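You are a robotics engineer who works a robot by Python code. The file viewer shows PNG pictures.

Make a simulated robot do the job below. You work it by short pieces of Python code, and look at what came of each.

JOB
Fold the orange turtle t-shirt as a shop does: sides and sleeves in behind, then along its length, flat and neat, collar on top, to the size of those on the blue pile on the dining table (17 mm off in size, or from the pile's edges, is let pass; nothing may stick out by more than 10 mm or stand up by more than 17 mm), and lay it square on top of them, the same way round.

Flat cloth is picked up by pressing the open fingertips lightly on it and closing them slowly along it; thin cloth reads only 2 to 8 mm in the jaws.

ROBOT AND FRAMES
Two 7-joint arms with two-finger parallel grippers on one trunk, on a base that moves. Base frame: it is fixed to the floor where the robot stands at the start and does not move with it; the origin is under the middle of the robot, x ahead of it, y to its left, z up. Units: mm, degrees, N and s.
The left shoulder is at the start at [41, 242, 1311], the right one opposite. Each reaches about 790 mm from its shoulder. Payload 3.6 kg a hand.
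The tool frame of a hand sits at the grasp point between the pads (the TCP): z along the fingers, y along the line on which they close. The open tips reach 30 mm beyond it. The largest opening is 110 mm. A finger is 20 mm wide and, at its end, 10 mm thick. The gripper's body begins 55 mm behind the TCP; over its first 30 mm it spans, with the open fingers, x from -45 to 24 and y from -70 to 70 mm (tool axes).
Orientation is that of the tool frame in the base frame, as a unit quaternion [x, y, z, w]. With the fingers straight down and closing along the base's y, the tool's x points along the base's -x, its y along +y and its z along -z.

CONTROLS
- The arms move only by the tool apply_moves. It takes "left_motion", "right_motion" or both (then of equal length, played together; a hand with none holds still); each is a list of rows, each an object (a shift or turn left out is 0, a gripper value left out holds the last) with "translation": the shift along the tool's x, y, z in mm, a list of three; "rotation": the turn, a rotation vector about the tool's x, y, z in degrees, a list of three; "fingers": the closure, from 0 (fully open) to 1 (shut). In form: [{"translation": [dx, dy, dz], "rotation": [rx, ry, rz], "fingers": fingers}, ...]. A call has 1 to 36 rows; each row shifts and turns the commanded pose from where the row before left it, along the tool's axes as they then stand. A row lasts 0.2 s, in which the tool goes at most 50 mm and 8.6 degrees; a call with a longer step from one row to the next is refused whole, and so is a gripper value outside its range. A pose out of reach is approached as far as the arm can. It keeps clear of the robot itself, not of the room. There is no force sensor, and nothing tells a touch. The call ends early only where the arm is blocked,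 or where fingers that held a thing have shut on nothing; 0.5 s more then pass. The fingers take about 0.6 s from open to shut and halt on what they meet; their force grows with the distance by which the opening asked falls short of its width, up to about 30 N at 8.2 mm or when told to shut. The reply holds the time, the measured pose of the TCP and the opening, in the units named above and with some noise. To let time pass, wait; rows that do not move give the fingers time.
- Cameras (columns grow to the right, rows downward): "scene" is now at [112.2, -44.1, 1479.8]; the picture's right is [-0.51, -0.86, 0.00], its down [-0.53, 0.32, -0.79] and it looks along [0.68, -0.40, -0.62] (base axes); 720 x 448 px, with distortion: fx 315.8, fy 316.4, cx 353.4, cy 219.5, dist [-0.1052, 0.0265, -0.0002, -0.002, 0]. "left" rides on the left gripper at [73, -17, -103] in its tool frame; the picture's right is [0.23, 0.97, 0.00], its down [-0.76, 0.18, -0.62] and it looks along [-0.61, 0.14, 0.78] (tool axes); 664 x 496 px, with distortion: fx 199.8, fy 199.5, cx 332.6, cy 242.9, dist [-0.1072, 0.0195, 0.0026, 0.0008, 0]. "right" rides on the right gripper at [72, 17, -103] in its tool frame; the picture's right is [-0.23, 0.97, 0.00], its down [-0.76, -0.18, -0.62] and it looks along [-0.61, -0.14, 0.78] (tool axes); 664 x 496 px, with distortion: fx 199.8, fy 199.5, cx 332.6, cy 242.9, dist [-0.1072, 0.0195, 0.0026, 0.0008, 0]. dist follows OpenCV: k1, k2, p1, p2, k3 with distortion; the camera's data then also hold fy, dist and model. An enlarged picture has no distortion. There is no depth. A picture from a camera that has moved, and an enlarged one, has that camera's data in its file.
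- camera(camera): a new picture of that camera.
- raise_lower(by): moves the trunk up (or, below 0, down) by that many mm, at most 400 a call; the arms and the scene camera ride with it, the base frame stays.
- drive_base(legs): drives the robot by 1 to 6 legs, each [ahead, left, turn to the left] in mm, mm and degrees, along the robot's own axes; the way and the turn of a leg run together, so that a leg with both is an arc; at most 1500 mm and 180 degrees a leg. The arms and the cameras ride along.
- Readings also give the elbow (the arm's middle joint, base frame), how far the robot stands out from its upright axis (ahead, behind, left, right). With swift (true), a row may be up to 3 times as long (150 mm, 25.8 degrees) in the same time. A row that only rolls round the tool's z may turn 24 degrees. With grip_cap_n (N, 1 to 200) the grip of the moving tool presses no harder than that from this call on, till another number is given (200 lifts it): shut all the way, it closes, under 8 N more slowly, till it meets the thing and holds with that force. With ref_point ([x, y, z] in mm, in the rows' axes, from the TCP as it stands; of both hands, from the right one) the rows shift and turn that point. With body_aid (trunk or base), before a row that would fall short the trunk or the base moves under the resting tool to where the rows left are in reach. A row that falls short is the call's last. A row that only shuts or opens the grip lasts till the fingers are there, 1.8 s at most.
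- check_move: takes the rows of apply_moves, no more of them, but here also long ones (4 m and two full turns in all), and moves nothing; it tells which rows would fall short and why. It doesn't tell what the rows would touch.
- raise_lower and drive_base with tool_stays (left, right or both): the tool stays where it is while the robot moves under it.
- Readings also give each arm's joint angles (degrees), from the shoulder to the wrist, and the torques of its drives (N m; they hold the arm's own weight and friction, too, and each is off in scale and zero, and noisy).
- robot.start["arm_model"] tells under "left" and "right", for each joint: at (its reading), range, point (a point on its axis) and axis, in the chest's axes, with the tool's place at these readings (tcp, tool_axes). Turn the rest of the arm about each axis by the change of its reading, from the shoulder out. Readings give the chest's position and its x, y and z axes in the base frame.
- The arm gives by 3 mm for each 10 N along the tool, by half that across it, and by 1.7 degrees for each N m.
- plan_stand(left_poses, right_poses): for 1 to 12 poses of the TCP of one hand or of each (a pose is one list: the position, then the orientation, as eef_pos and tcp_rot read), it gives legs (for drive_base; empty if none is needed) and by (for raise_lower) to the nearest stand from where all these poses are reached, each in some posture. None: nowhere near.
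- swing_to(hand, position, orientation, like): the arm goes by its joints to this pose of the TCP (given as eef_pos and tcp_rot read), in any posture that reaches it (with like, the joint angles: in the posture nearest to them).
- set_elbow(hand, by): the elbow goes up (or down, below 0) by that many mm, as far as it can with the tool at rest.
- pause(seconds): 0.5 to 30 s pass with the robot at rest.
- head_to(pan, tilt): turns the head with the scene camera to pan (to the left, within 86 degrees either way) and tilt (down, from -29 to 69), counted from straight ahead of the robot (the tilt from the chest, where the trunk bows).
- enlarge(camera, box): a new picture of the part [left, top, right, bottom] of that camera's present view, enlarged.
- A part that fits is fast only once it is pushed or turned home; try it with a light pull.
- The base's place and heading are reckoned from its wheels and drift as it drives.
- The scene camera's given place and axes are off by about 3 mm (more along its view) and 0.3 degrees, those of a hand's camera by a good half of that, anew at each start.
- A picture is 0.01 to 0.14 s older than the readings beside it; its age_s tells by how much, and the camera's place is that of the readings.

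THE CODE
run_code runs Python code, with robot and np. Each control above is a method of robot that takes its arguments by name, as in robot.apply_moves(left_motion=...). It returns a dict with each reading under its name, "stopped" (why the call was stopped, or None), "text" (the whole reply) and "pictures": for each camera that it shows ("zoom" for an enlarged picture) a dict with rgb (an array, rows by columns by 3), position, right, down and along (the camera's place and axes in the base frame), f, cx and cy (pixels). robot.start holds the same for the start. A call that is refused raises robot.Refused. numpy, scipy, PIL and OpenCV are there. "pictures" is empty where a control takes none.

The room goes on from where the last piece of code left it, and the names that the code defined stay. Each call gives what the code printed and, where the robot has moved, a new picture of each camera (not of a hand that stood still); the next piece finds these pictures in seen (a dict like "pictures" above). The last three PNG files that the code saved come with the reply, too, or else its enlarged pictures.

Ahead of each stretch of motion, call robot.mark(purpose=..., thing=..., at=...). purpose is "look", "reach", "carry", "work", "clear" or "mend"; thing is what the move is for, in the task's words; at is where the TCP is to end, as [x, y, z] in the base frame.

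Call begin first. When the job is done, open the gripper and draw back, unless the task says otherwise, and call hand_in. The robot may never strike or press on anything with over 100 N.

Request:
begin()

```text
The code runs in /workdir/runs/start0.
clock: 0.0
left_eef_pos: [348.0, -45.2, 1080.7]
left_tcp_rot: [-0.002, 1.0, 0.002, 0.002]
left_width: 110.0
left_joint angles: [84.1, 5.7, -88.2, 102.6, 118.5, -113.8, 134.2]
left_joint torques: [14.53, -2.56, 5.98, 0.9, -0.18, 0.18, 0.19]
left_elbow: [351.1, 243.9, 1261.1]
right_eef_pos: [394.8, -412.4, 1117.1]
right_tcp_rot: [-0.002, 1.0, -0.001, -0.003]
right_width: 110.0
right_joint angles: [68.2, -20.5, 61.5, 109.9, 42.9, 152.8, 36.0]
right_joint torques: [12.23, 0.65, -6.42, 1.54, -0.02, -0.06, -0.05]
right_elbow: [320.3, -155.9, 1194.9]
trunk travel left (down, up): [-425.0, 338.0]
robot x, y, heading: [0.5, -2.7, -0.2]
stands out: [450.0, 280.0, 310.0, 480.0]
chest position: [21.7, -0.2, 1311.6]
chest axes: [[0.9982, 0.0, -0.0593], [0.0, 1.0, 0.0001], [0.0593, -0.0001, 0.9982]]
head pan, tilt: [-30.7, 38.2]
at 0 s; pictures: scene, right, left
```

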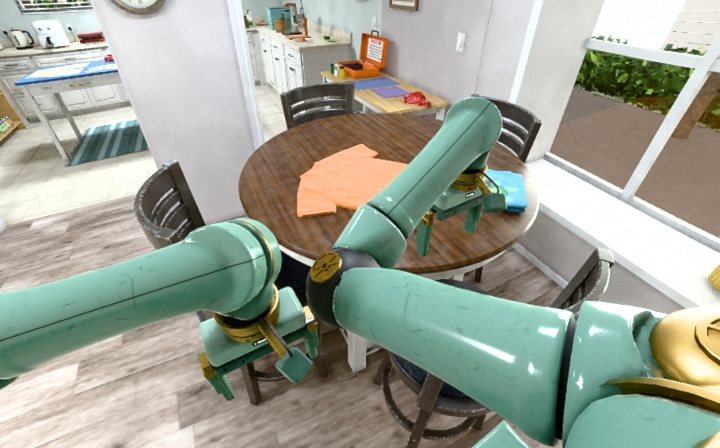

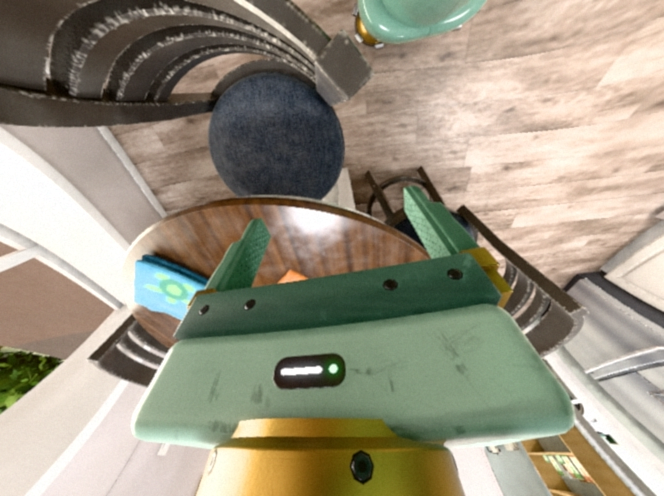

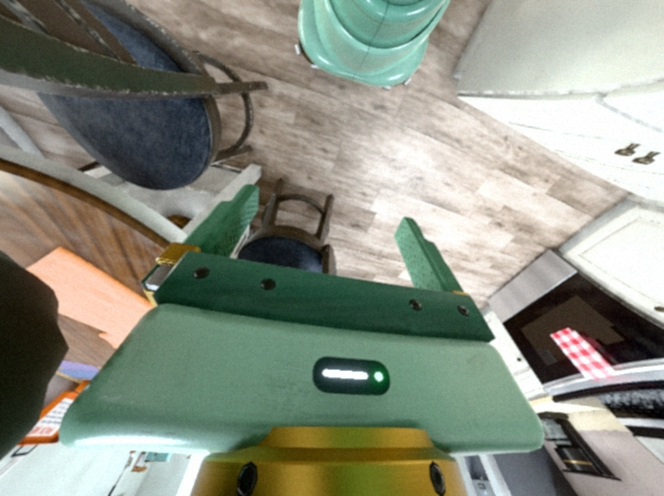

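```python
import json
s=robot.start
for k,v in s.items():
    if k=='pictures':
        for c,p in v.items():
            print(c,{a:(b if a!='rgb' else b.shape) for a,b in p.items()})
    else: print(k,v)
r=robot.enlarge(camera='scene',box=[220,80,560,300])
print({a:(b if a!='rgb' else b.shape) for a,b in r['pictures']['zoom'].items()})
```

```text
stopped None
text clock: 0.0
left_eef_pos: [348.0, -45.2, 1080.7]
left_tcp_rot: [-0.002, 1.0, 0.002, 0.002]
left_width: 110.0
left_joint angles: [84.1, 5.7, -88.2, 102.6, 118.5, -113.8, 134.2]
left_joint torques: [14.53, -2.56, 5.98, 0.9, -0.18, 0.18, 0.19]
left_elbow: [351.1, 243.9, 1261.1]
right_eef_pos: [394.8, -412.4, 1117.1]
right_tcp_rot: [-0.002, 1.0, -0.001, -0.003]
right_width: 110.0
right_joint angles: [68.2, -20.5, 61.5, 109.9, 42.9, 152.8, 36.0]
right_joint torques: [12.23, 0.65, -6.42, 1.54, -0.02, -0.06, -0.05]
right_elbow: [320.3, -155.9, 1194.9]
trunk travel left (down, up): [-425.0, 338.0]
robot x, y, heading: [0.5, -2.7, -0.2]
stands out: [450.0, 280.0, 310.0, 480.0]
chest position: [21.7, -0.2, 1311.6]
chest axes: [[0.9982, 0.0, -0.0593], [0.0, 1.0, 0.0001], [0.0593, -0.0001, 0.9982]]
head pan, tilt: [-30.7, 38.2]
clock 0.0
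left_eef_pos [348.0, -45.2, 1080.7]
left_tcp_rot [-0.002, 1.0, 0.002, 0.002]
left_width 110.0
left_joint angles [84.1, 5.7, -88.2, 102.6, 118.5, -113.8, 134.2]
left_joint torques [14.53, -2.56, 5.98, 0.9, -0.18, 0.18, 0.19]
left_elbow [351.1, 243.9, 1261.1]
right_eef_pos [394.8, -412.4, 1117.1]
right_tcp_rot [-0.002, 1.0, -0.001, -0.003]
right_width 110.0
right_joint angles [68.2, -20.5, 61.5, 109.9, 42.9, 152.8, 36.0]
right_joint torques [12.23, 0.65, -6.42, 1.54, -0.02, -0.06, -0.05]
right_elbow [320.3, -155.9, 1194.9]
trunk travel left (down, up) [-425.0, 338.0]
robot x, y, heading [0.5, -2.7, -0.2]
stands out [450.0, 280.0, 310.0, 480.0]
chest position [21.7, -0.2, 1311.6]
chest axes [[0.9982, 0.0, -0.0593], [0.0, 1.0, 0.0001], [0.0593, -0.0001, 0.9982]]
head pan, tilt [-30.7, 38.2]
scene {'position': array([ 112.2,  -44.1, 1479.8]), 'right': array([-5.102e-01, -8.600e-01,  2.000e-04]), 'down': array([-0.5326,  0.3159, -0.7852]), 'along': array([ 0.6752, -0.4007, -0.6193]), 'f': 315.8, 'cx': 353.4, 'cy': 219.5, 'fy': 316.4, 'dist': array([-0.1052,  0.0265, -0.0002, -0.002 ,  0.    ]), 'model': 'radial', 'age_s': 0.028, 'rgb': (448, 720, 3)}
right {'position': array([ 323.5, -395.7, 1220. ]), 'right': array([ 0.2257,  0.9742, -0.0046]), 'down': array([ 0.7655, -0.1744,  0.6193]), 'along': array([ 0.6026, -0.1433, -0.7851]), 'f': 199.8, 'cx': 332.6, 'cy': 242.9, 'fy': 199.5, 'dist': array([-0.1072,  0.0195,  0.0026,  0.0008,  0.    ]), 'model': 'radial', 'age_s': 0.031, 'rgb': (496, 664, 3)}
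left {'position': array([ 275.6,  -64.2, 1184.8]), 'right': array([-0.2292,  0.9733,  0.0011]), 'down': array([0.7588, 0.178 , 0.6264]), 'along': array([ 0.6096,  0.1444, -0.7794]), 'f': 199.8, 'cx': 332.6, 'cy': 242.9, 'fy': 199.5, 'dist': array([-0.1072,  0.0195,  0.0026,  0.0008,  0.    ]), 'model': 'radial', 'age_s': 0.035, 'rgb': (496, 664, 3)}
arm_model {'left': {'at': [84.15, 5.69, -88.21, 102.56, 118.48, -113.78, 134.16], 'range': [[-66.0, 170.0], [-23.0, 147.0], [-147.0, 147.0], [2.0, 144.0], [-164.0, 164.0], [-164.0, 164.0], [-172.0, 172.0]], 'point': [[19.4, 173.8, 0.2], [19.4, 241.8, 0.2], [112.0, 251.1, -9.2], [331.2, 243.8, -30.7], [349.3, 148.8, -29.5], [326.6, -45.5, -21.2], [330.1, -45.4, -76.1]], 'axis': [[0.0, -1.0, 0.0001], [0.1015, 0.0001, 0.9948], [-0.9899, -0.0992, 0.101], [-0.0984, -0.0311, -0.9947], [0.1159, 0.9924, -0.0425], [-0.6537, 0.6001, 0.461], [-0.0637, -0.0024, 0.998]], 'slides': [False, False, False, False, False, False, False], 'tcp': [338.7, -45.0, -210.8], 'tool_axes': [[-0.998, -0.0031, -0.0637], [-0.0032, 1.0, 0.0022], [0.0637, 0.0024, -0.998]]}, 'right': {'at': [68.15, -20.53, 61.49, 109.86, 42.92, 152.83, 35.98], 'range': [[-66.0, 170.0], [-23.0, 147.0], [-147.0, 147.0], [2.0, 144.0], [-164.0, 164.0], [-164.0, 164.0], [-172.0, 172.0]], 'point': [[19.4, -173.6, 0.3], [19.4, -241.6, 0.3], [100.7, -208.8, -32.3], [304.1, -156.2, -98.8], [345.5, -237.0, -65.7], [373.1, -411.9, 18.0], [376.0, -412.0, -36.9]], 'axis': [[0.0, -1.0, 0.0001], [-0.3717, -0.0001, -0.9283], [0.8694, 0.3507, -0.3481], [-0.1712, -0.4471, -0.8779], [0.1406, -0.8931, 0.4274], [0.5368, -0.7005, -0.4702], [0.0538, -0.0025, -0.9985]], 'slides': [False, False, False, False, False, False, False], 'tcp': [383.3, -412.4, -171.7], 'tool_axes': [[-0.9985, -0.0029, -0.0538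], [-0.0027, 1.0, -0.0027], [0.0538, -0.0025, -0.9985]]}}
{'position': array([ 112.2,  -44.1, 1479.8]), 'right': array([-5.102e-01, -8.600e-01,  2.000e-04]), 'down': array([-0.5326,  0.3159, -0.7852]), 'along': array([ 0.6752, -0.4007, -0.6193]), 'f': 608.5, 'cx': 279.8, 'cy': 286.5, 'age_s': 0.028, 'rgb': (450, 720, 3)}
at 0 s; pictures: 002_zoom.png
```

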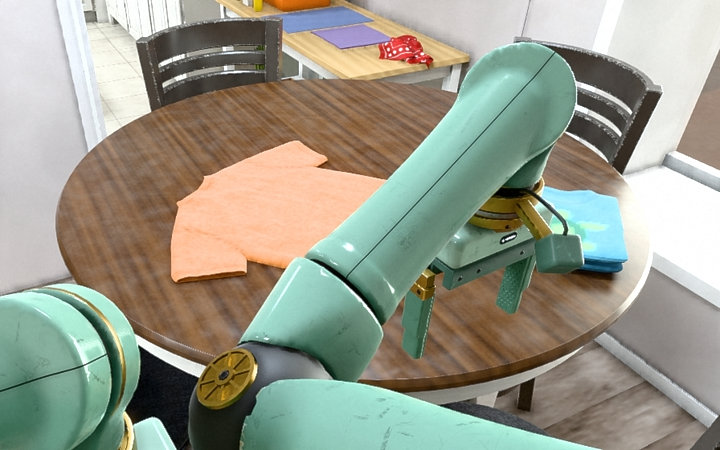

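```python
import cv2, numpy as np
from PIL import Image
from scipy.spatial.transform import Rotation as Rot
np.set_printoptions(precision=1,suppress=True,linewidth=150)
def KD(p):
    K=np.array([[p['f'],0,p['cx']],[0,p.get('fy',p['f']),p['cy']],[0,0,1.]])
    return K,np.array(p.get('dist',np.zeros(5)),float)
def RM(p): return np.array([p['right'],p['down'],p['along']],float)
def ray(p,uv):
    K,D=KD(p)
    n=cv2.undistortPointsIter(np.array(uv,float).reshape(-1,1,2),K,D,None,None,(3,100,1e-9)).reshape(-1,2)
    d=np.c_[n,np.ones(len(n))]@RM(p)
    return d/np.linalg.norm(d,axis=1)[:,None]
def onz(p,uv,z):
    d=ray(p,uv);o=np.array(p['position'],float)
    return o+d*((z-o[2])/d[:,2])[:,None]
def proj(p,X):
    K,D=KD(p);X=np.array(X,float).reshape(-1,3)
    c=(X-np.array(p['position']))@RM(p).T
    x=c[:,0]/c[:,2];y=c[:,1]/c[:,2];r2=x*x+y*y
    k=1+D[0]*r2+D[1]*r2*r2
    xd=x*k+2*D[2]*x*y+D[3]*(r2+2*x*x);yd=y*k+D[2]*(r2+2*y*y)+2*D[3]*x*y
    uv=np.c_[K[0,0]*xd+K[0,2],K[1,1]*yd+K[1,2]]
    uv[c[:,2]<=0]=-1e4
    return uv
def tri(obs):
    A=np.zeros((3,3));b=np.zeros(3);L=[]
    for p,uv in obs:
        d=ray(p,[uv])[0];o=np.array(p['position'],float);M=np.eye(3)-np.outer(d,d);A+=M;b+=M@o;L.append((M,o))
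    X=np.linalg.solve(A,b)
    return X,[round(float(np.linalg.norm(M@(X-o))),1) for M,o in L]
def save(img,name): Image.fromarray(np.asarray(img).astype(np.uint8)).save(name)
S0=robot.start['pictures']
z0=r['pictures']['zoom']
zr=robot.enlarge(camera='right',box=[110,180,330,340])['pictures']['zoom']
zl=robot.enlarge(camera='left',box=[0,140,260,380])['pictures']['zoom']
zs=robot.enlarge(camera='scene',box=[440,140,560,240])['pictures']['zoom']
```

```text
at 0 s; pictures: 003_zoom.png, 004_zoom.png, 005_zoom.png
```

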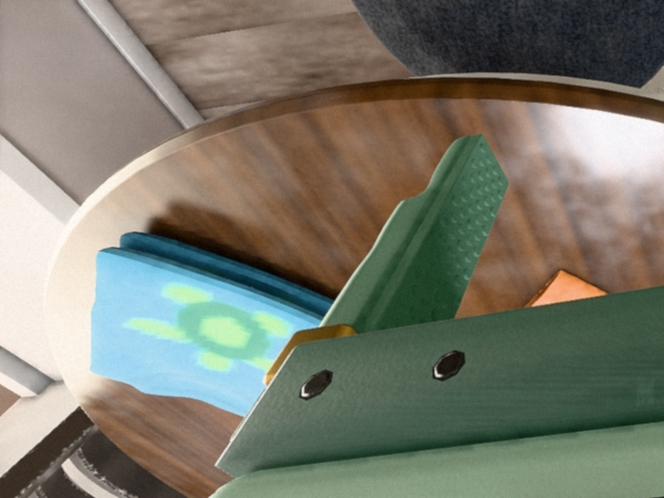

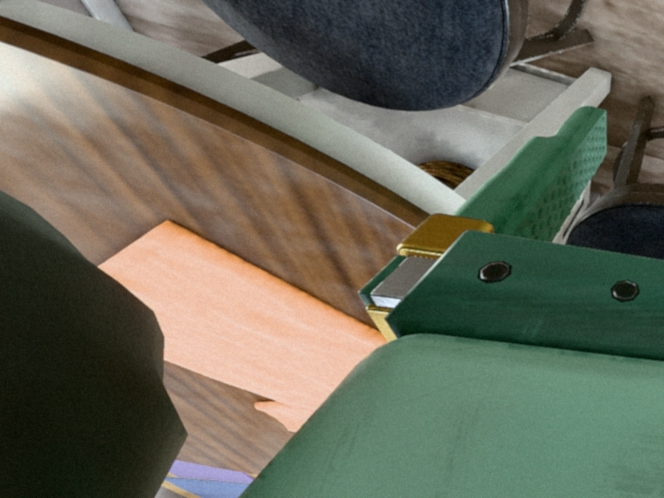

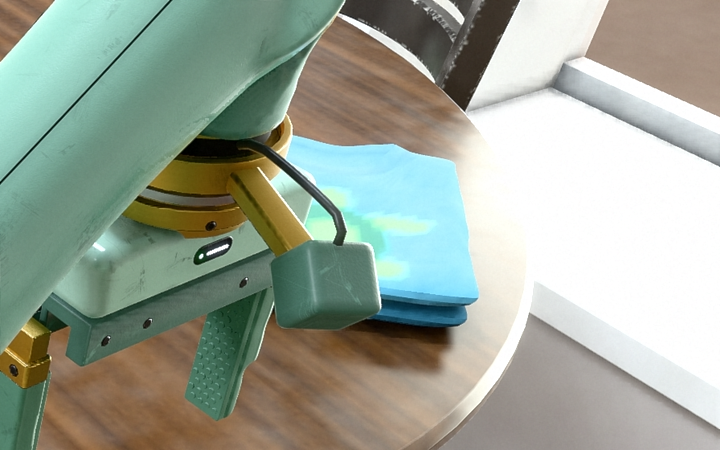

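```python
print(tri([(zs,(479,298)),(zr,(98,251))]))
print(tri([(zs,(455,163)),(zr,(90,371))]))
print(tri([(zl,(167,220)),(zr,(561,270))]))
def ortho(p,z,x0,x1,y0,y1,res=1.0,grid=100):
    # picture: up = +x, left = +y
    xs=np.arange(x1,x0,-res);ys=np.arange(y1,y0,-res)
    X,Y=np.meshgrid(xs,ys,indexing='ij')
    uv=proj(p,np.c_[X.ravel(),Y.ravel(),np.full(X.size,z)]).astype(np.float32).reshape(X.shape+(2,))
    im=cv2.remap(np.ascontiguousarray(p['rgb']),uv[...,0],uv[...,1],cv2.INTER_LINEAR)
    if grid:
        for x in np.arange(np.ceil(x0/grid)*grid,x1,grid):
            v=int(round((x1-x)/res));cv2.line(im,(0,v),(im.shape[1],v),(255,255,0),1);cv2.putText(im,str(int(x)),(2,v-2),0,0.4,(255,0,0),1)
        for y in np.arange(np.ceil(y0/grid)*grid,y1,grid):
            u=int(round((y1-y)/res));cv2.line(im,(u,0),(u,im.shape[0]),(255,255,0),1);cv2.putText(im,str(int(y)),(u+2,12),0,0.4,(255,0,0),1)
    return im
save(ortho(S0['scene'],750,-200,1800,-1600,400,2.0,200),'o.png')
```

```text
(array([ 510.2, -931.9,  907.4]), [0.5, 0.5])
(array([  640.5, -1079.2,   913.3]), [2.4, 2.4])
(array([ 617.3, -559.4,  912.4]), [4.0, 4.0])
at 0 s; pictures: o.png
```

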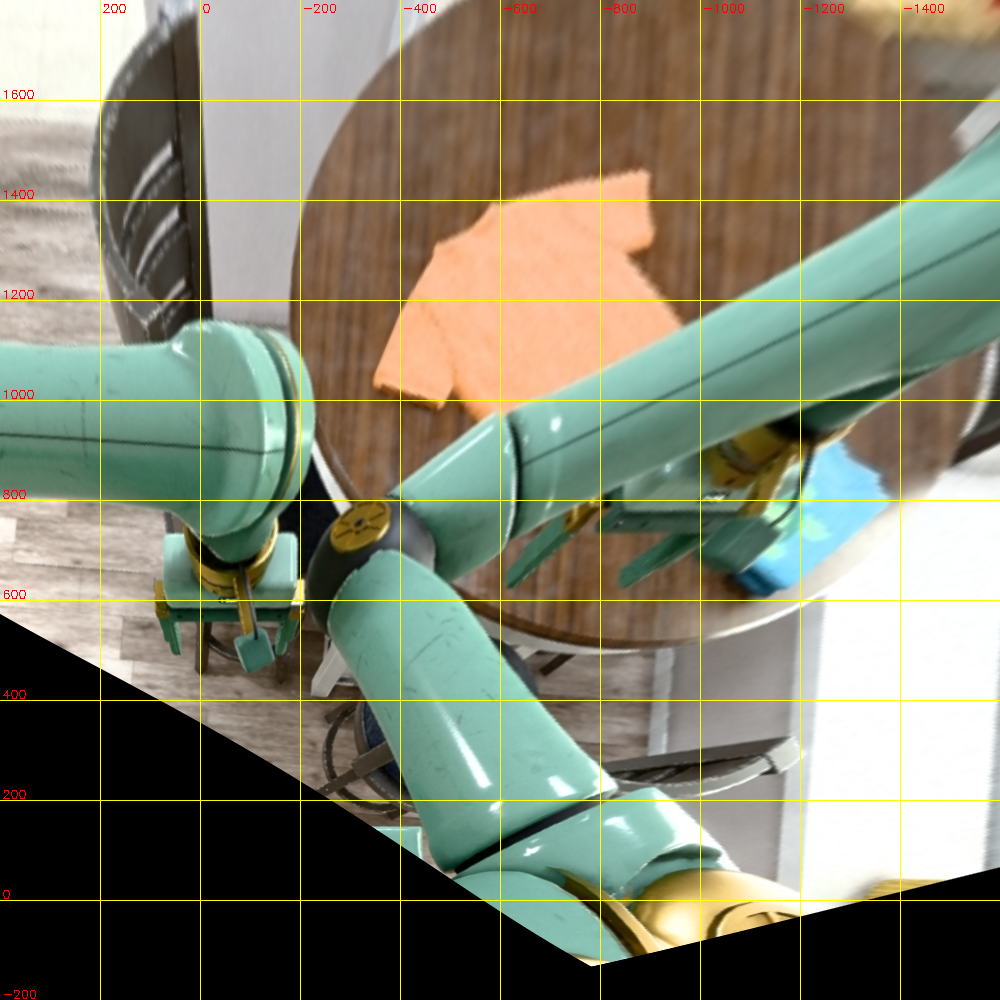

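```python
save(ortho(S0['scene'],890,100,1600,-1400,100,1.5,100),'o.png')
a=ortho(S0['right'],0,-600,1400,-1200,800,3,200);b=ortho(S0['left'],0,-600,1400,-1200,800,3,200);c=ortho(S0['scene'],0,-600,1400,-1200,800,3,200)
save(np.hstack([a,b,c]),'f.png')
```

```text
at 0 s; pictures: o.png
```

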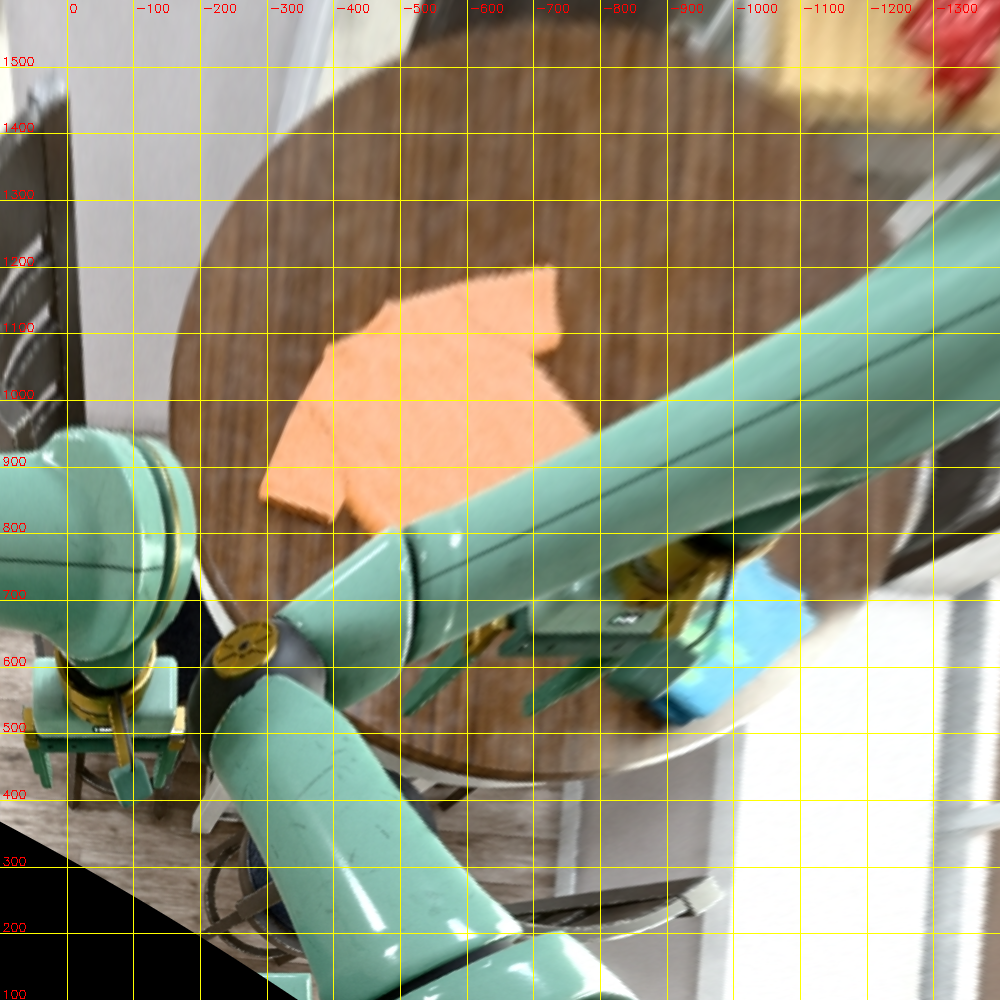

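View /workdir/runs/start0/f.png

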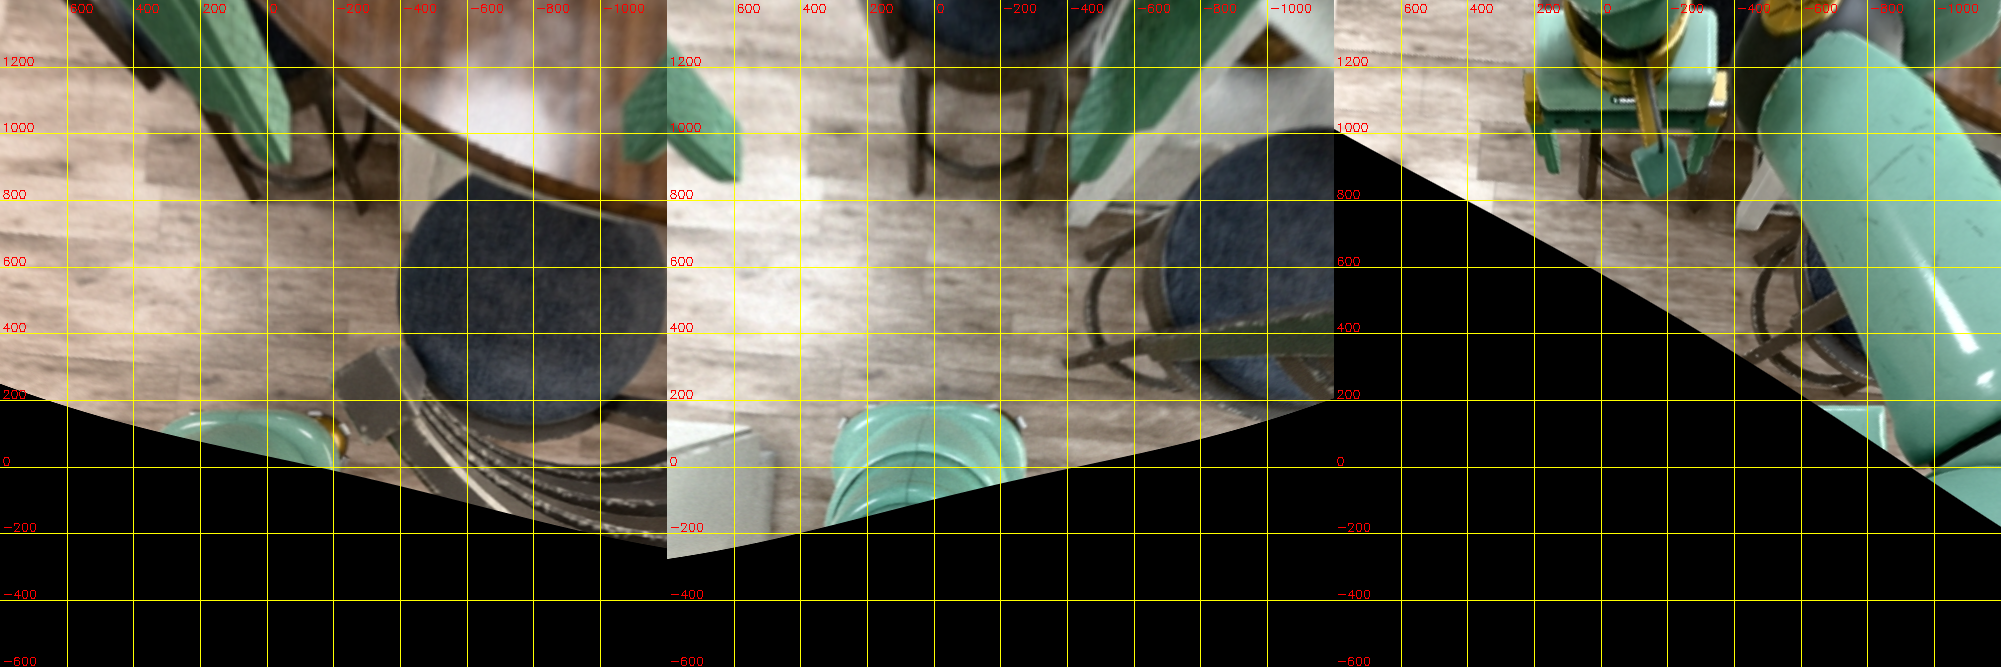

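```python
e1=robot.enlarge(camera='right',box=[200,0,500,240])['pictures']['zoom']
e2=robot.enlarge(camera='left',box=[0,0,400,300])['pictures']['zoom']
e3=robot.enlarge(camera='scene',box=[120,140,620,448])['pictures']['zoom']
dn=[0,1,0,0]
for P in ([1170,-600,920],[830,-870,920],[650,-940,950]):
    print(P,robot.plan_stand(right_poses=[P+dn])['text'])
```

```text
[1170, -600, 920] legs: None
by: None
[830, -870, 920] legs: [[225.0, -1050.0, 0.0], [0.0, 0.0, 30.0]]
by: -300.0
[650, -940, 950] legs: [[75.0, -975.0, 0.0], [0.0, 0.0, 15.0]]
by: -200.0
at 0 s; pictures: scene, 006_zoom.png, 007_zoom.png, 008_zoom.png
```

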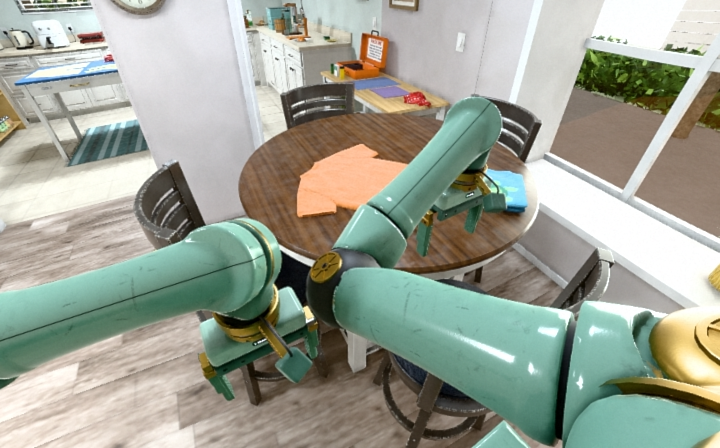

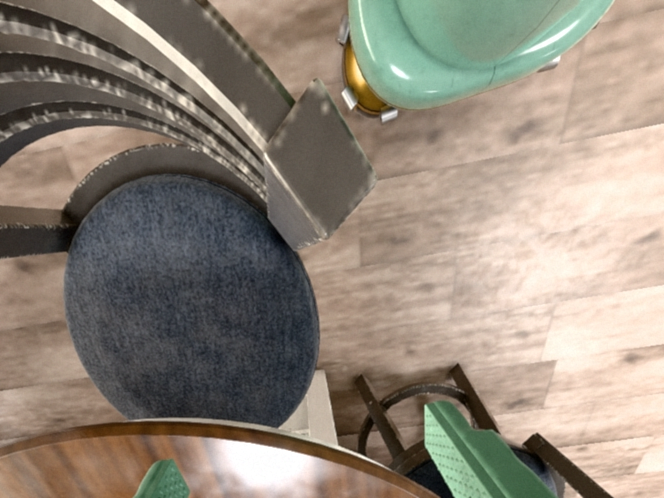

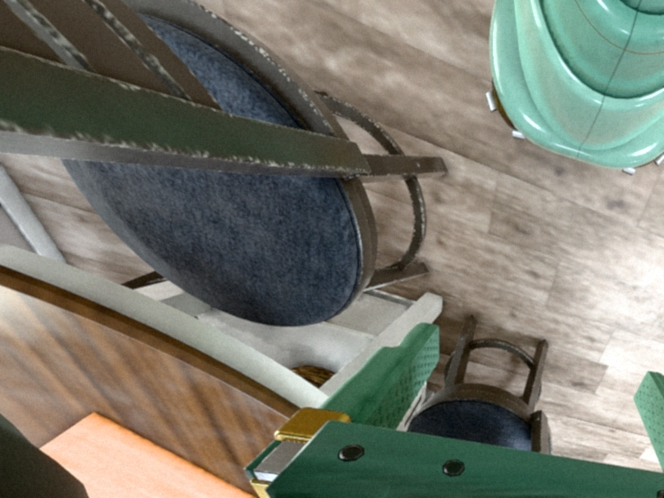

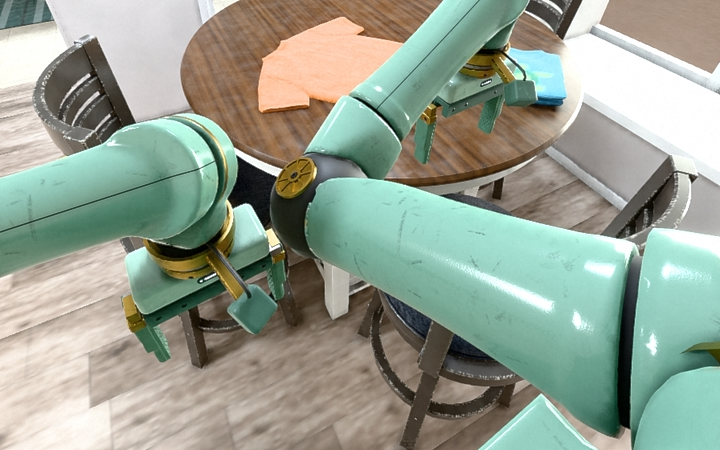

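```python
print('A leg rear',onz(e3,[(408,447)],0),onz(e2,[(445,168)],0))
print('A leg front',onz(e3,[(362,335)],0),onz(e2,[(428,270)],0))
print('table foot',onz(e3,[(333,319),(350,314)],0),onz(e2,[(441,305)],0),onz(e1,[(325,370)],0))
print('B legs',onz(e3,[(198,367),(293,325)],0),onz(e2,[(545,340),(472,316)],0),onz(e1,[(457,364),(360,375)],0))
print('A post bottom',tri([(e3,(428,375)),(e2,(368,170))]))
print('B post bottom',tri([(e1,(530,437)),(e2,(540,413))]))
for z in (1000,1050,1100):
    print(z,'A top',onz(e1,[(318,80),(376,180),(328,238),(268,155)],z)[:,:2].tolist(),'far post',onz(e3,[(690,165)],z), 'B top',onz(e3,[(90,38),(60,135),(35,95)],z)[:,:2].tolist())
print('A far post top',tri([(S0['scene'],(605,253)),(S0['right'],(0,115))]))
for z in (50,150,250):
    print(z,'base',onz(e2,[(490,100),(517,135),(630,170),(575,160)],z)[:,:2].tolist(),onz(e1,[(388,117),(348,100),(343,30),(550,65)],z)[:,:2].tolist())
print(tri([(e2,(517,135)),(e1,(388,117))]),tri([(e2,(490,100)),(e1,(348,100))]),tri([(e2,(630,170)),(e1,(550,65))]))
```

```text
A leg rear [[ 289.9 -404.4    0. ]] [[ 314.7 -385.3    0. ]]
A leg front [[ 614.6 -464.1    0. ]] [[ 637.2 -446.1    0. ]]
table foot [[ 713.1 -405.8    0. ]
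 [ 697.2 -467.7    0. ]] [[ 763.3 -396.9    0. ]] [[ 713.  -396.7    0. ]]
B legs [[ 804.8   54.     0. ]
 [ 767.2 -273.6    0. ]] [[ 816.5   60.3    0. ]
 [ 780.7 -268.     0. ]] [[ 794.    44.1    0. ]
 [ 757.  -281.4    0. ]]
A post bottom (array([ 343.9, -465.9,  325.4]), [6.9, 6.9])
B post bottom (array([824.4,  45.9, 493.2]), [11.2, 11.2])
1000 A top [[278.03547595896924, -377.79361730299445], [313.84368480272997, -357.26607029582664], [329.9686304744492, -382.7616902453525], [294.50112678357567, -403.96749070285074]] far post [[ 223.7 -791.5 1000. ]] B top [[1206.4752844176355, 2.7540151147155214], [833.0650378518618, 89.85814751193666], [996.4789505343267, 125.32411542549426]]
1050 A top [[288.36832233193076, -381.86324973413207], [316.0383018930186, -366.0010543195024], [328.4984871848016, -385.70221518959056], [301.0917797873085, -402.0885155431119]] far post [[ 212.  -713.6 1050. ]] B top [[1092.4407612394743, -2.1286459018242283], [757.9436291553359, 75.8983572334939], [904.3281636924836, 107.6684135262139]]
1100 A top [[298.7011687048923, -385.9328821652697], [318.23291898330723, -374.73603834317817], [327.0283438951541, -388.6427401338286], [307.68243279104126, -400.2095403833731]] far post [[ 200.4 -635.7 1100. ]] B top [[978.4062380613129, -7.011306918363992], [682.8222204588101, 61.93856695505114], [812.1773768506404, 90.01271162693354]]
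A far post top (array([ 238.2, -807.8,  967.3]), [17.7, 17.7])
50 base [[139.01627881690086, -252.96858353314275], [190.48013022051225, -169.19352247196915], [187.41761247125723, 182.07400187021358], [204.0824170755413, 10.618293463548468]] [[171.95435128880462, -155.04312573380986], [125.54171695702146, -240.53161450774357], [27.454808263576865, -237.23863882423655], [174.15725386974228, 189.02069736896448]]
150 base [[151.05220771918317, -236.3340590765739], [197.98099995786578, -159.9413615209673], [195.18835511566527, 160.37202778929947], [210.38463622644528, 4.025211558054252]] [[184.90697083677003, -175.6120893463047], [142.4612283282162, -253.79386967802188], [52.75781610429675, -250.78234490763512], [186.92159114583268, 139.04456938871107]]
250 base [[163.08813662146542, -219.69953462000512], [205.4818696952193, -150.6892005699654], [202.95909776007338, 138.6700537083853], [216.6868553773493, -2.567870347439971]] [[197.85959038473544, -196.18105295879963], [159.38073969941095, -267.0561248483002], [78.0608239450167, -264.32605099103375], [199.68592842192308, 89.06844140845777]]
(array([ 187. , -165.4,  106.6]), [7.8, 7.8]) (array([ 139.2, -246.1,   97.7]), [5.6, 5.6]) (array([184. , 174.3,  81.3]), [5.9, 5.9])
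at 0 s; pictures: none, as the robot has not moved
```

```python
ST=dict(robot.start)
def upd(r):
    for k,v in r.items():
        if k not in('pictures','text'): ST[k]=v
    return r
def pose(h): return np.array(ST[h+'_eef_pos'],float),Rot.from_quat(ST[h+'_tcp_rot'])
def row(p0,R0,p1,R1,f=None):
    d={'translation':R0.inv().apply(np.array(p1)-p0).tolist(),'rotation':(R0.inv()*R1).as_rotvec(degrees=True).tolist()}
    if f is not None: d['fingers']=float(f)
    return d
DOWN=Rot.from_quat([0,1,0,0])
def ori(yaw,lean=0,leandir=None):
    # fingers down, closing along direction yaw+90; tips leaning by `lean` toward direction leandir (default yaw)
    R=Rot.from_euler('z',yaw,degrees=True)*DOWN
    if leandir is None: leandir=yaw
    a=np.radians(leandir);ax=np.array([np.sin(a),-np.cos(a),0])
    return Rot.from_rotvec(ax*lean,degrees=True)*R
print(ori(0,30).apply([0,0,1]))
p0,R0=pose('right')
for lean in (0,30,45):
  for x in (600,700,800,900,1000):
    t=robot.check_move(right_motion=[row(p0,R0,[x,-242,920],ori(0,lean))])
    print(lean,x,t['text'])
```

```text
[ 0.5  0.  -0.9]
0 600 right hand would fall short: row 1 (row 1: the arm would meet the other arm; short by 332.0 mm and 0.0 degrees; another posture of the arm reaches the last pose; with body_aid the robot looks for a place from which the rows are in reach)
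0 700 right hand would fall short: row 1 (row 1: the arm would meet the other arm; short by 401.0 mm and 0.0 degrees; the last pose is in reach with the trunk moved by -200.0 mm; with body_aid the robot looks for a place from which the rows are in reach)
0 800 right hand would fall short: row 1 (row 1: the arm would meet the other arm; short by 482.0 mm and 0.0 degrees; no clear posture reaches the last pose from here; it does with the base 200.0 mm ahead and 0.0 to the left and the trunk moved by -150.0; with body_aid the robot looks for a place from which the rows are in reach)
0 900 right hand would fall short: row 1 (row 1: the arm would meet the other arm; short by 568.0 mm and 0.0 degrees; no clear posture reaches the last pose from here; it does with the base 300.0 mm ahead and 0.0 to the left and the trunk moved by -150.0; with body_aid the robot looks for a place from which the rows are in reach)
0 1000 right hand would fall short: row 1 (row 1: the arm would meet the other arm; short by 657.0 mm and 0.0 degrees; no clear posture reaches the last pose from here; it does with the base 450.0 mm ahead and 0.0 to the left; with body_aid the robot looks for a place from which the rows are in reach)
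30 600 right hand would fall short: row 1 (row 1: the arm would meet the other arm; short by 332.0 mm and 30.0 degrees; another posture of the arm reaches the last pose; with body_aid the robot looks for a place from which the rows are in reach)
30 700 right hand would fall short: row 1 (row 1: the arm would meet the other arm; short by 401.0 mm and 30.0 degrees; the last pose is in reach with the trunk moved by -100.0 mm; with body_aid the robot looks for a place from which the rows are in reach)
30 800 right hand would fall short: row 1 (row 1: the arm would meet the other arm; short by 482.0 mm and 30.0 degrees; the last pose is in reach with the trunk moved by -350.0 mm; with body_aid the robot looks for a place from which the rows are in reach)
30 900 right hand would fall short: row 1 (row 1: the arm would meet the other arm; short by 568.0 mm and 31.0 degrees; no clear posture reaches the last pose from here; it does with the base 200.0 mm ahead and 0.0 to the left and the trunk moved by -150.0; with body_aid the robot looks for a place from which the rows are in reach)
30 1000 right hand would fall short: row 1 (row 1: the arm would meet the other arm; short by 659.0 mm and 30.0 degrees; no clear posture reaches the last pose from here; it does with the base 300.0 mm ahead and 0.0 to the left and the trunk moved by -150.0; with body_aid the robot looks for a place from which the rows are in reach)
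45 600 right hand would fall short: row 1 (row 1: the arm would meet the other arm; short by 332.0 mm and 45.0 degrees; another posture of the arm reaches the last pose; with body_aid the robot looks for a place from which the rows are in reach)
45 700 right hand would fall short: row 1 (row 1: the arm would meet the other arm; short by 401.0 mm and 45.0 degrees; another posture of the arm reaches the last pose; with body_aid the robot looks for a place from which the rows are in reach)
45 800 right hand would fall short: row 1 (row 1: the arm would meet the other arm; short by 482.0 mm and 46.0 degrees; the last pose is in reach with the trunk moved by -250.0 mm; with body_aid the robot looks for a place from which the rows are in reach)
45 900 right hand would fall short: row 1 (row 1: the arm would meet the other arm; short by 568.0 mm and 46.0 degrees; the last pose is in reach with the trunk moved by -400.0 mm; with body_aid the robot looks for a place from which the rows are in reach)
45 1000 right hand would fall short: row 1 (row 1: the arm would meet the other arm; short by 659.0 mm and 45.0 degrees; no clear posture reaches the last pose from here; it does with the base 200.0 mm ahead and 0.0 to the left and the trunk moved by -300.0; with body_aid the robot looks for a place from which the rows are in reach)
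at 0 s; pictures: scene
```

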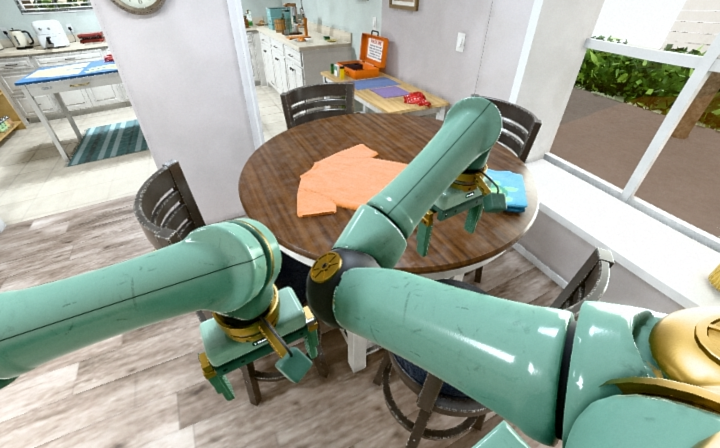

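```python
from scipy.optimize import least_squares
AM=robot.start['arm_model']
def chest():
    return np.array(ST['chest position'],float),np.array(ST['chest axes'],float).T
def rodr(a,t):
    K=np.array([[0,-a[2],a[1]],[a[2],0,-a[0]],[-a[1],a[0],0]]);return np.eye(3)+np.sin(t)*K+(1-np.cos(t))*K@K
_A={h:dict(at=np.array(AM[h]['at']),pt=np.array(AM[h]['point']),ax=np.array(AM[h]['axis'])/np.linalg.norm(AM[h]['axis'],axis=1)[:,None],rg=np.array(AM[h]['range']),tcp=np.array(AM[h]['tcp']),R=Rot.from_matrix(np.array(AM[h]['tool_axes']).T).as_matrix()) for h in AM}
def fk(h,q,ch=None):
    m=_A[h];c,C=ch if ch is not None else chest()
    R=C.copy();t=c.copy();pts=[]
    for i in range(7):
        pts.append(R@m['pt'][i]+t)
        Ri=rodr(m['ax'][i],np.radians(q[i]-m['at'][i]))
        t=t+R@(m['pt'][i]-Ri@m['pt'][i]);R=R@Ri
    return R@m['tcp']+t,R@m['R'],np.array(pts)
def ik(h,p,R,q0,ch=None,w=0.02,margin=3,elb=None):
    m=_A[h];Rm=R.as_matrix();lo=m['rg'][:,0]+margin;hi=m['rg'][:,1]-margin;q0=np.clip(np.array(q0,float),lo+.1,hi-.1)
    def f(q):
        t,Rr,pts=fk(h,q,ch)
        e=[t-p,3*np.degrees(cv2.Rodrigues(Rr@Rm.T)[0].ravel()),w*(q-q0)]
        if elb is not None: e.append([0.05*(pts[3][2]-elb)])
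        return np.concatenate(e)
    s=least_squares(f,q0,bounds=(lo,hi))
    return s.x,np.linalg.norm(s.fun[:6])
for h in('left','right'):
    t,R,pts=fk(h,ST[h+'_joint angles']);print(t,Rot.from_matrix(R).as_quat().round(2).tolist());print(pts)
rng=np.random.default_rng(0)
for h,sg in(('left',1),('right',-1)):
    for P,R in (([430,300*sg,1130],ori(0,20)),([600,200*sg,1000],ori(0,20))):
        print(h,P)
        for k in range(14):
            m=_A[h];q0=rng.uniform(m['rg'][:,0],m['rg'][:,1])
            q,e=ik(h,np.array(P,float),R,q0,w=0.001)
            if e<2: print('  ',q.round(0),fk(h,q)[2][3].round(0))
```

```text
[ 346.9  -45.1 1080.9] [-0.0, 1.0, 0.0, 0.0]
[[  41.1  173.6 1310.7]
 [  41.1  241.6 1310.7]
 [ 132.9  250.9 1295.7]
 [ 350.4  243.7 1261.1]
 [ 368.5  148.6 1261.2]
 [ 346.3  -45.6 1270.9]
 [ 346.5  -45.5 1215.9]]
[ 393.9 -412.9 1117.8] [-0.0, 1.0, -0.0, -0.0]
[[  41.1 -173.8 1310.7]
 [  41.1 -241.8 1310.7]
 [ 120.4 -209.  1273.4]
 [ 319.5 -156.6 1195.1]
 [ 362.7 -237.4 1225.8]
 [ 394.9 -412.3 1307.8]
 [ 394.6 -412.4 1252.8]]
left [430, 300, 1130]
   [  79.   68.  -74.  125. -141.  101. -155.] [ 180.  521. 1284.]
   [  69.   67.  -62.  125. -145.  107. -160.] [ 180.  518. 1261.]
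   [  71.   67.  -64.  125. -144.  106. -159.] [ 180.  519. 1267.]
   [ 138.   58. -144.  125. -117.   66. -135.] [ 185.  499. 1418.]
   [  46.   57.  -33.  125.  107. -128.   94.] [ 184.  494. 1192.]
   [  48.   58.  -36.  125.  106. -125.   93.] [ 184.  498. 1201.]
   [ 133.   61. -138.  125. -119.   70. -137.] [ 184.  505. 1402.]
left [600, 200, 1000]
   [  46.   11.  -24.   75.   55. -112.   56.] [ 270.  289. 1102.]
   [  43.    3.  -12.   75.   45. -115.   49.] [ 264.  250. 1090.]
   [ 43. -10.   5.  75. 131. 114. 140.] [ 259.  192. 1091.]
   [  44.    6.  -17.   75.   49. -114.   52.] [ 266.  266. 1094.]
right [430, -300, 1130]
   [-30. 139.  15. 125.  99. -42.  77.] [ 196. -442. 1496.]
   [  52.   60.  -40.  125.  105. -121.   92.] [ 183. -504. 1214.]
   [  62.   65.  -53.  125.  104. -112.   90.] [ 181. -514. 1245.]
   [ 134.   60. -140.  125.   99.  -69.   82.] [ 184. -504. 1406.]
   [ -28.  144.   11.  125.  -98.   35. -123.] [ 200. -421. 1513.]
   [ 135.   60. -141.  125. -118.   68. -136.] [ 184. -503. 1409.]
right [600, -200, 1000]
   [ 45.   9. -21.  74. 159. 113. 161.] [ 269. -280. 1099.]
   [ 45. -20.  21.  74. 120. 109. 131.] [ 260. -145. 1108.]
   [  91.   29. -112.   74.   94.  -63.   71.] [ 327. -368. 1288.]
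   [  88.   30. -106.   74.   92.  -67.   71.] [ 324. -372. 1276.]
   [  88.   30. -106.   75. -125.   67. -146.] [ 323. -373. 1274.]
   [  46.    9.  -22.   74.   53. -113.   55.] [ 269. -282. 1100.]
   [  44.    4.  -13.   74.   46. -115.   50.] [ 265. -256. 1092.]
   [ 83.  31. -98.  74.  89. -72.  71.] [ 319. -376. 1256.]
   [ 43.  -9.   5.  74. 132. 114. 140.] [ 259. -195. 1091.]
at 0 s; pictures: none, as the robot has not moved
```

```python
for h,sg in(('left',1),('right',-1)):
  for P in ([440,330*sg,1170],):
    q,e=ik(h,np.array(P,float),ori(0,20),[85,60,-80,115,100,-95,85],w=0.05);print(h,q,e,fk(h,q)[2][3])
    qa=np.array(ST[h+'_joint angles'])
    for t in np.linspace(0,1,11):
        tc,R,pts=fk(h,qa+(q-qa)*t);print(round(t,1),'elbow',pts[3].round(),'wrist',pts[5].round(),'tcp',tc.round())
```

```text
left [  89.6   71.4  -78.1  120.8  109.8 -102.    81. ] 0.015182378043563519 [ 167.9  528.1 1308.2]
0.0 elbow [ 350.  244. 1261.] wrist [ 346.  -46. 1271.] tcp [ 347.  -45. 1081.]
0.1 elbow [ 349.  279. 1265.] wrist [ 369.   -9. 1276.] tcp [ 373.  -12. 1086.]
0.2 elbow [ 343.  315. 1269.] wrist [ 387.   29. 1282.] tcp [ 395.   23. 1092.]
0.3 elbow [ 333.  349. 1274.] wrist [ 401.   68. 1289.] tcp [ 414.   60. 1100.]
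0.4 elbow [ 319.  382. 1279.] wrist [ 410.  108. 1296.] tcp [ 430.   98. 1108.]
0.5 elbow [ 302.  413. 1284.] wrist [ 415.  148. 1305.] tcp [ 441.  137. 1117.]
0.6 elbow [ 281.  442. 1290.] wrist [ 415.  187. 1313.] tcp [ 449.  176. 1127.]
0.7 elbow [ 257.  468. 1295.] wrist [ 411.  225. 1322.] tcp [ 452.  215. 1137.]
0.8 elbow [ 229.  492. 1300.] wrist [ 403.  262. 1331.] tcp [ 452.  254. 1148.]
0.9 elbow [ 200.  512. 1304.] wrist [ 391.  297. 1340.] tcp [ 448.  293. 1159.]
1.0 elbow [ 168.  528. 1308.] wrist [ 375.  330. 1349.] tcp [ 440.  330. 1170.]
right [  89.6   71.3  -78.1  120.8  109.8 -102.1   81. ] 0.01516918758554927 [ 168.1 -528.2 1308.3]
0.0 elbow [ 320. -157. 1195.] wrist [ 395. -412. 1308.] tcp [ 394. -413. 1118.]
0.1 elbow [ 334. -202. 1207.] wrist [ 377. -419. 1394.] tcp [ 359. -514. 1231.]
0.2 elbow [ 342. -246. 1222.] wrist [ 354. -403. 1465.] tcp [ 314. -569. 1381.]
0.3 elbow [ 342. -290. 1238.] wrist [ 334. -371. 1515.] tcp [ 270. -548. 1544.]
0.4 elbow [ 336. -332. 1253.] wrist [ 322. -332. 1542.] tcp [ 249. -448. 1674.]
0.5 elbow [ 323. -372. 1268.] wrist [ 322. -295. 1547.] tcp [ 270. -301. 1729.]
0.6 elbow [ 304. -410. 1281.] wrist [ 332. -267. 1531.] tcp [ 334. -166. 1692.]
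0.7 elbow [ 279. -445. 1292.] wrist [ 349. -256. 1499.] tcp [ 415.  -95. 1576.]
0.8 elbow [ 247. -477. 1300.] wrist [ 366. -264. 1456.] tcp [ 477. -113. 1421.]
0.9 elbow [ 210. -505. 1306.] wrist [ 377. -290. 1404.] tcp [ 487. -205. 1275.]
1.0 elbow [ 168. -528. 1308.] wrist [ 375. -330. 1349.] tcp [ 440. -330. 1170.]
at 0 s; pictures: none, as the robot has not moved
```

```python
def brief():
    for k in ('clock','left_eef_pos','left_tcp_rot','left_width','left_joint angles','left_elbow','right_eef_pos','right_tcp_rot','right_width','right_joint angles','right_elbow','robot x, y, heading','chest position','chest axes','trunk travel left (down, up)','stands out','stopped'):
        print(k,ST.get(k))
robot.mark(purpose='reach',thing='orange turtle t-shirt',at=[430,-370,1260])
upd(robot.raise_lower(by=100));print(ST['chest position'],ST['chest axes'])
q,e=ik('right',np.array([430,-370,1260.]),ori(0,5),[85,60,-80,115,100,-95,85],w=0.05);print(q,e)
try:
    r=upd(robot.swing_to(hand='right',position=[430,-370,1260],orientation=ori(0,5).as_quat().tolist(),like=q.tolist()));print(r['text'])
except robot.Refused as ex: print('refused',ex)
```

```text
[8.6, -0.3, 1411.0] [[0.9998, 0.0, -0.0216], [0.0, 1.0, 0.0002], [0.0216, -0.0002, 0.9998]]
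[  90.6   68.5  -82.2  106.   126.2 -113.8   74.9] 0.05032145919265938
clock: 8.7
left_eef_pos: [348.2, -45.3, 1180.4]
left_tcp_rot: [-0.002, 1.0, 0.001, 0.002]
left_width: 110.0
left_joint angles: [102.3, 2.7, -108.6, 99.8, 122.3, -83.8, 118.2]
left_joint torques: [14.05, 0.16, 5.95, -1.15, -0.19, 0.13, 0.14]
left_elbow: [336.1, 229.1, 1462.2]
right_eef_pos: [430.3, -370.3, 1259.9]
right_tcp_rot: [0.0, 0.999, 0.001, 0.044]
right_width: 110.0
right_joint angles: [89.9, 68.5, -81.4, 106.0, 126.1, -114.0, 74.9]
right_joint torques: [9.47, 0.71, 6.73, -0.24, -0.07, 0.09, -0.08]
right_elbow: [168.8, -521.0, 1413.0]
trunk travel left (down, up): [-525.0, 238.0]
robot x, y, heading: [0.5, -2.7, -0.2]
stands out: [470.0, 280.0, 300.0, 590.0]
chest position: [8.1, -0.2, 1411.4]
chest axes: [[0.9998, 0.0, -0.021], [0.0, 1.0, 0.0002], [0.021, -0.0002, 0.9998]]
head pan, tilt: [-30.7, 38.2]
at 9 s; pictures: scene, right, left
```

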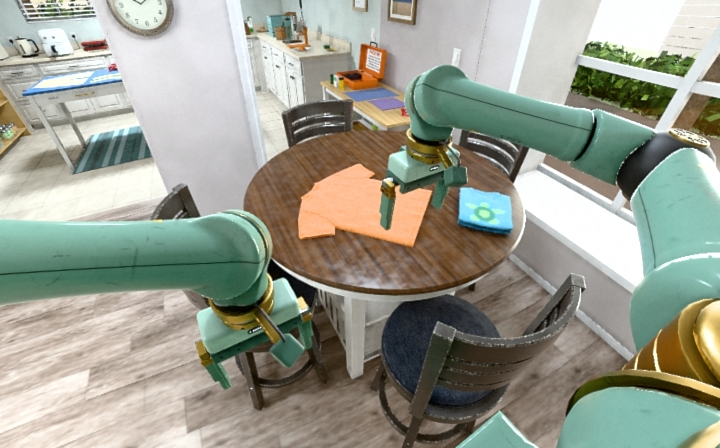

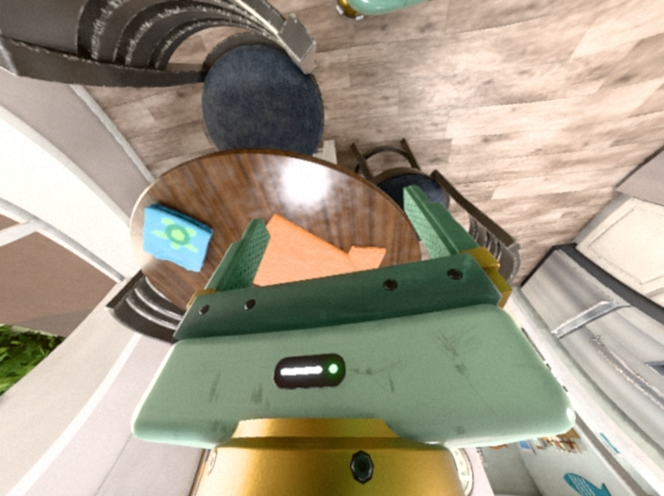

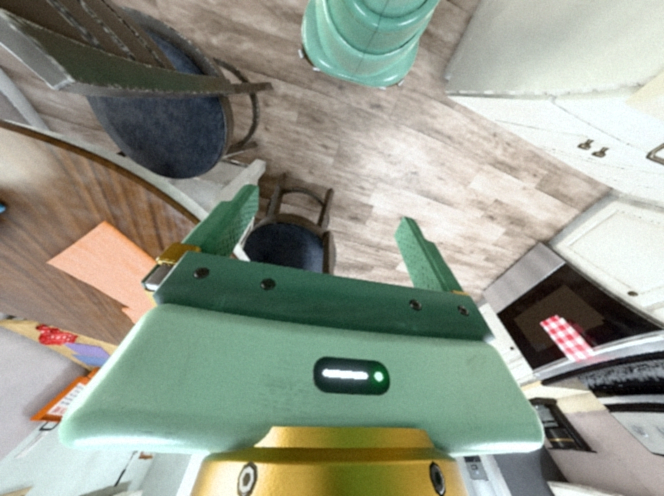

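```python
S1={k:v for k,v in seen.items()}
g1=robot.enlarge(camera='scene',box=[440,170,530,245])['pictures']['zoom']
g2=robot.enlarge(camera='scene',box=[340,220,660,448])['pictures']['zoom']
g3=robot.enlarge(camera='right',box=[0,0,400,300])['pictures']['zoom']
```

```text
at 9 s; pictures: 032_zoom.png, 033_zoom.png, 034_zoom.png
```

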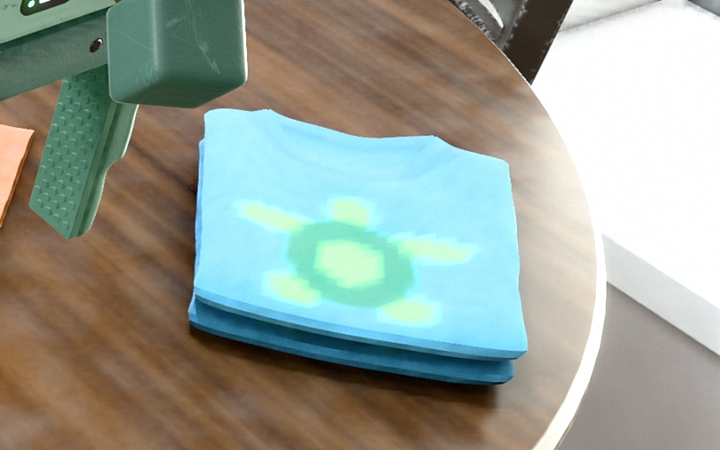

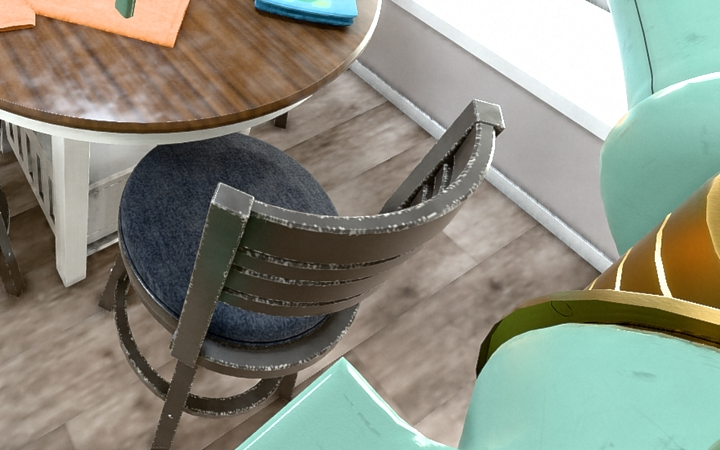

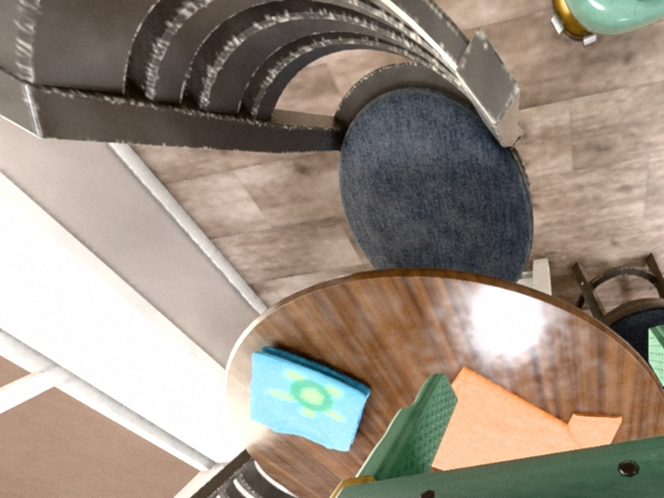

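```python
print('pile')
for a,b in (((527,351),(252,353)),((195,288),(370,391)),((205,112),(348,451)),((509,162),(250,417))):
    print(tri([(g1,a),(g3,b)]))
print('hem',tri([(g2,(174,46)),(g3,(465,367))]))
print('A post',tri([(g2,(220,183)),(g3,(500,125))]),tri([(g2,(473,100)),(g3,(38,136))]))
print('wall',onz(g2,[(352,70),(440,140),(605,272)],0),onz(g3,[(112,148),(260,315)],0))
print('table leg',onz(g2,[(66,287),(86,276)],0),onz(g3,[(547,259),(532,260)],0))
print('A legs',onz(g2,[(104,308),(282,400)],0))
for z in (860,875,890):
    P=np.vstack([onz(g2,[(0,97),(100,119),(200,118),(300,86),(360,40)],z),onz(S1['scene'],[(244,203),(270,159),(330,133),(380,130),(510,179)],z)])[:,:2]
    A=np.c_[2*P,np.ones(len(P))];s=np.linalg.lstsq(A,(P**2).sum(1),rcond=None)[0];print(z,s[:2],np.sqrt(s[2]+s[0]**2+s[1]**2))
save(ortho(S1['scene'],878,300,1400,-1300,-100,1.2,100),'o.png')
```

```text
pile
(array([ 491.7, -890.2,  932.9]), [0.5, 0.5])
(array([ 562.7, -682.3, 1011.2]), [3.3, 3.3])
(array([ 805.7, -981.4,  886.4]), [0.4, 0.4])
(array([  611.5, -1026.7,   939.3]), [1.6, 1.6])
hem (array([ 609.6, -560.5,  921.4]), [2.7, 2.7])
A post (array([ 329.6, -385.2, 1011.8]), [3.6, 3.6]) (array([ 249.1, -768.6, 1011.4]), [0.3, 0.3])
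wall [[  856.4 -1800.5     0. ]
 [  479.  -1774.4     0. ]
 [  -29.3 -1736.9     0. ]] [[   30.5 -1789.      0. ]
 [  639.4 -1841.7     0. ]]
table leg [[ 712.8 -404.8    0. ]
 [ 710.1 -468.5    0. ]] [[ 723.  -407.     0. ]
 [ 711.5 -472.3    0. ]]
A legs [[ 613.2 -464.8    0. ]
 [ 221.2 -716.     0. ]]
860 [1041.4 -753.2] 584.0512564851565
875 [1021.7 -738.5] 571.8852117034908
890 [1002.  -723.7] 559.7191669218248
at 9 s; pictures: o.png
```

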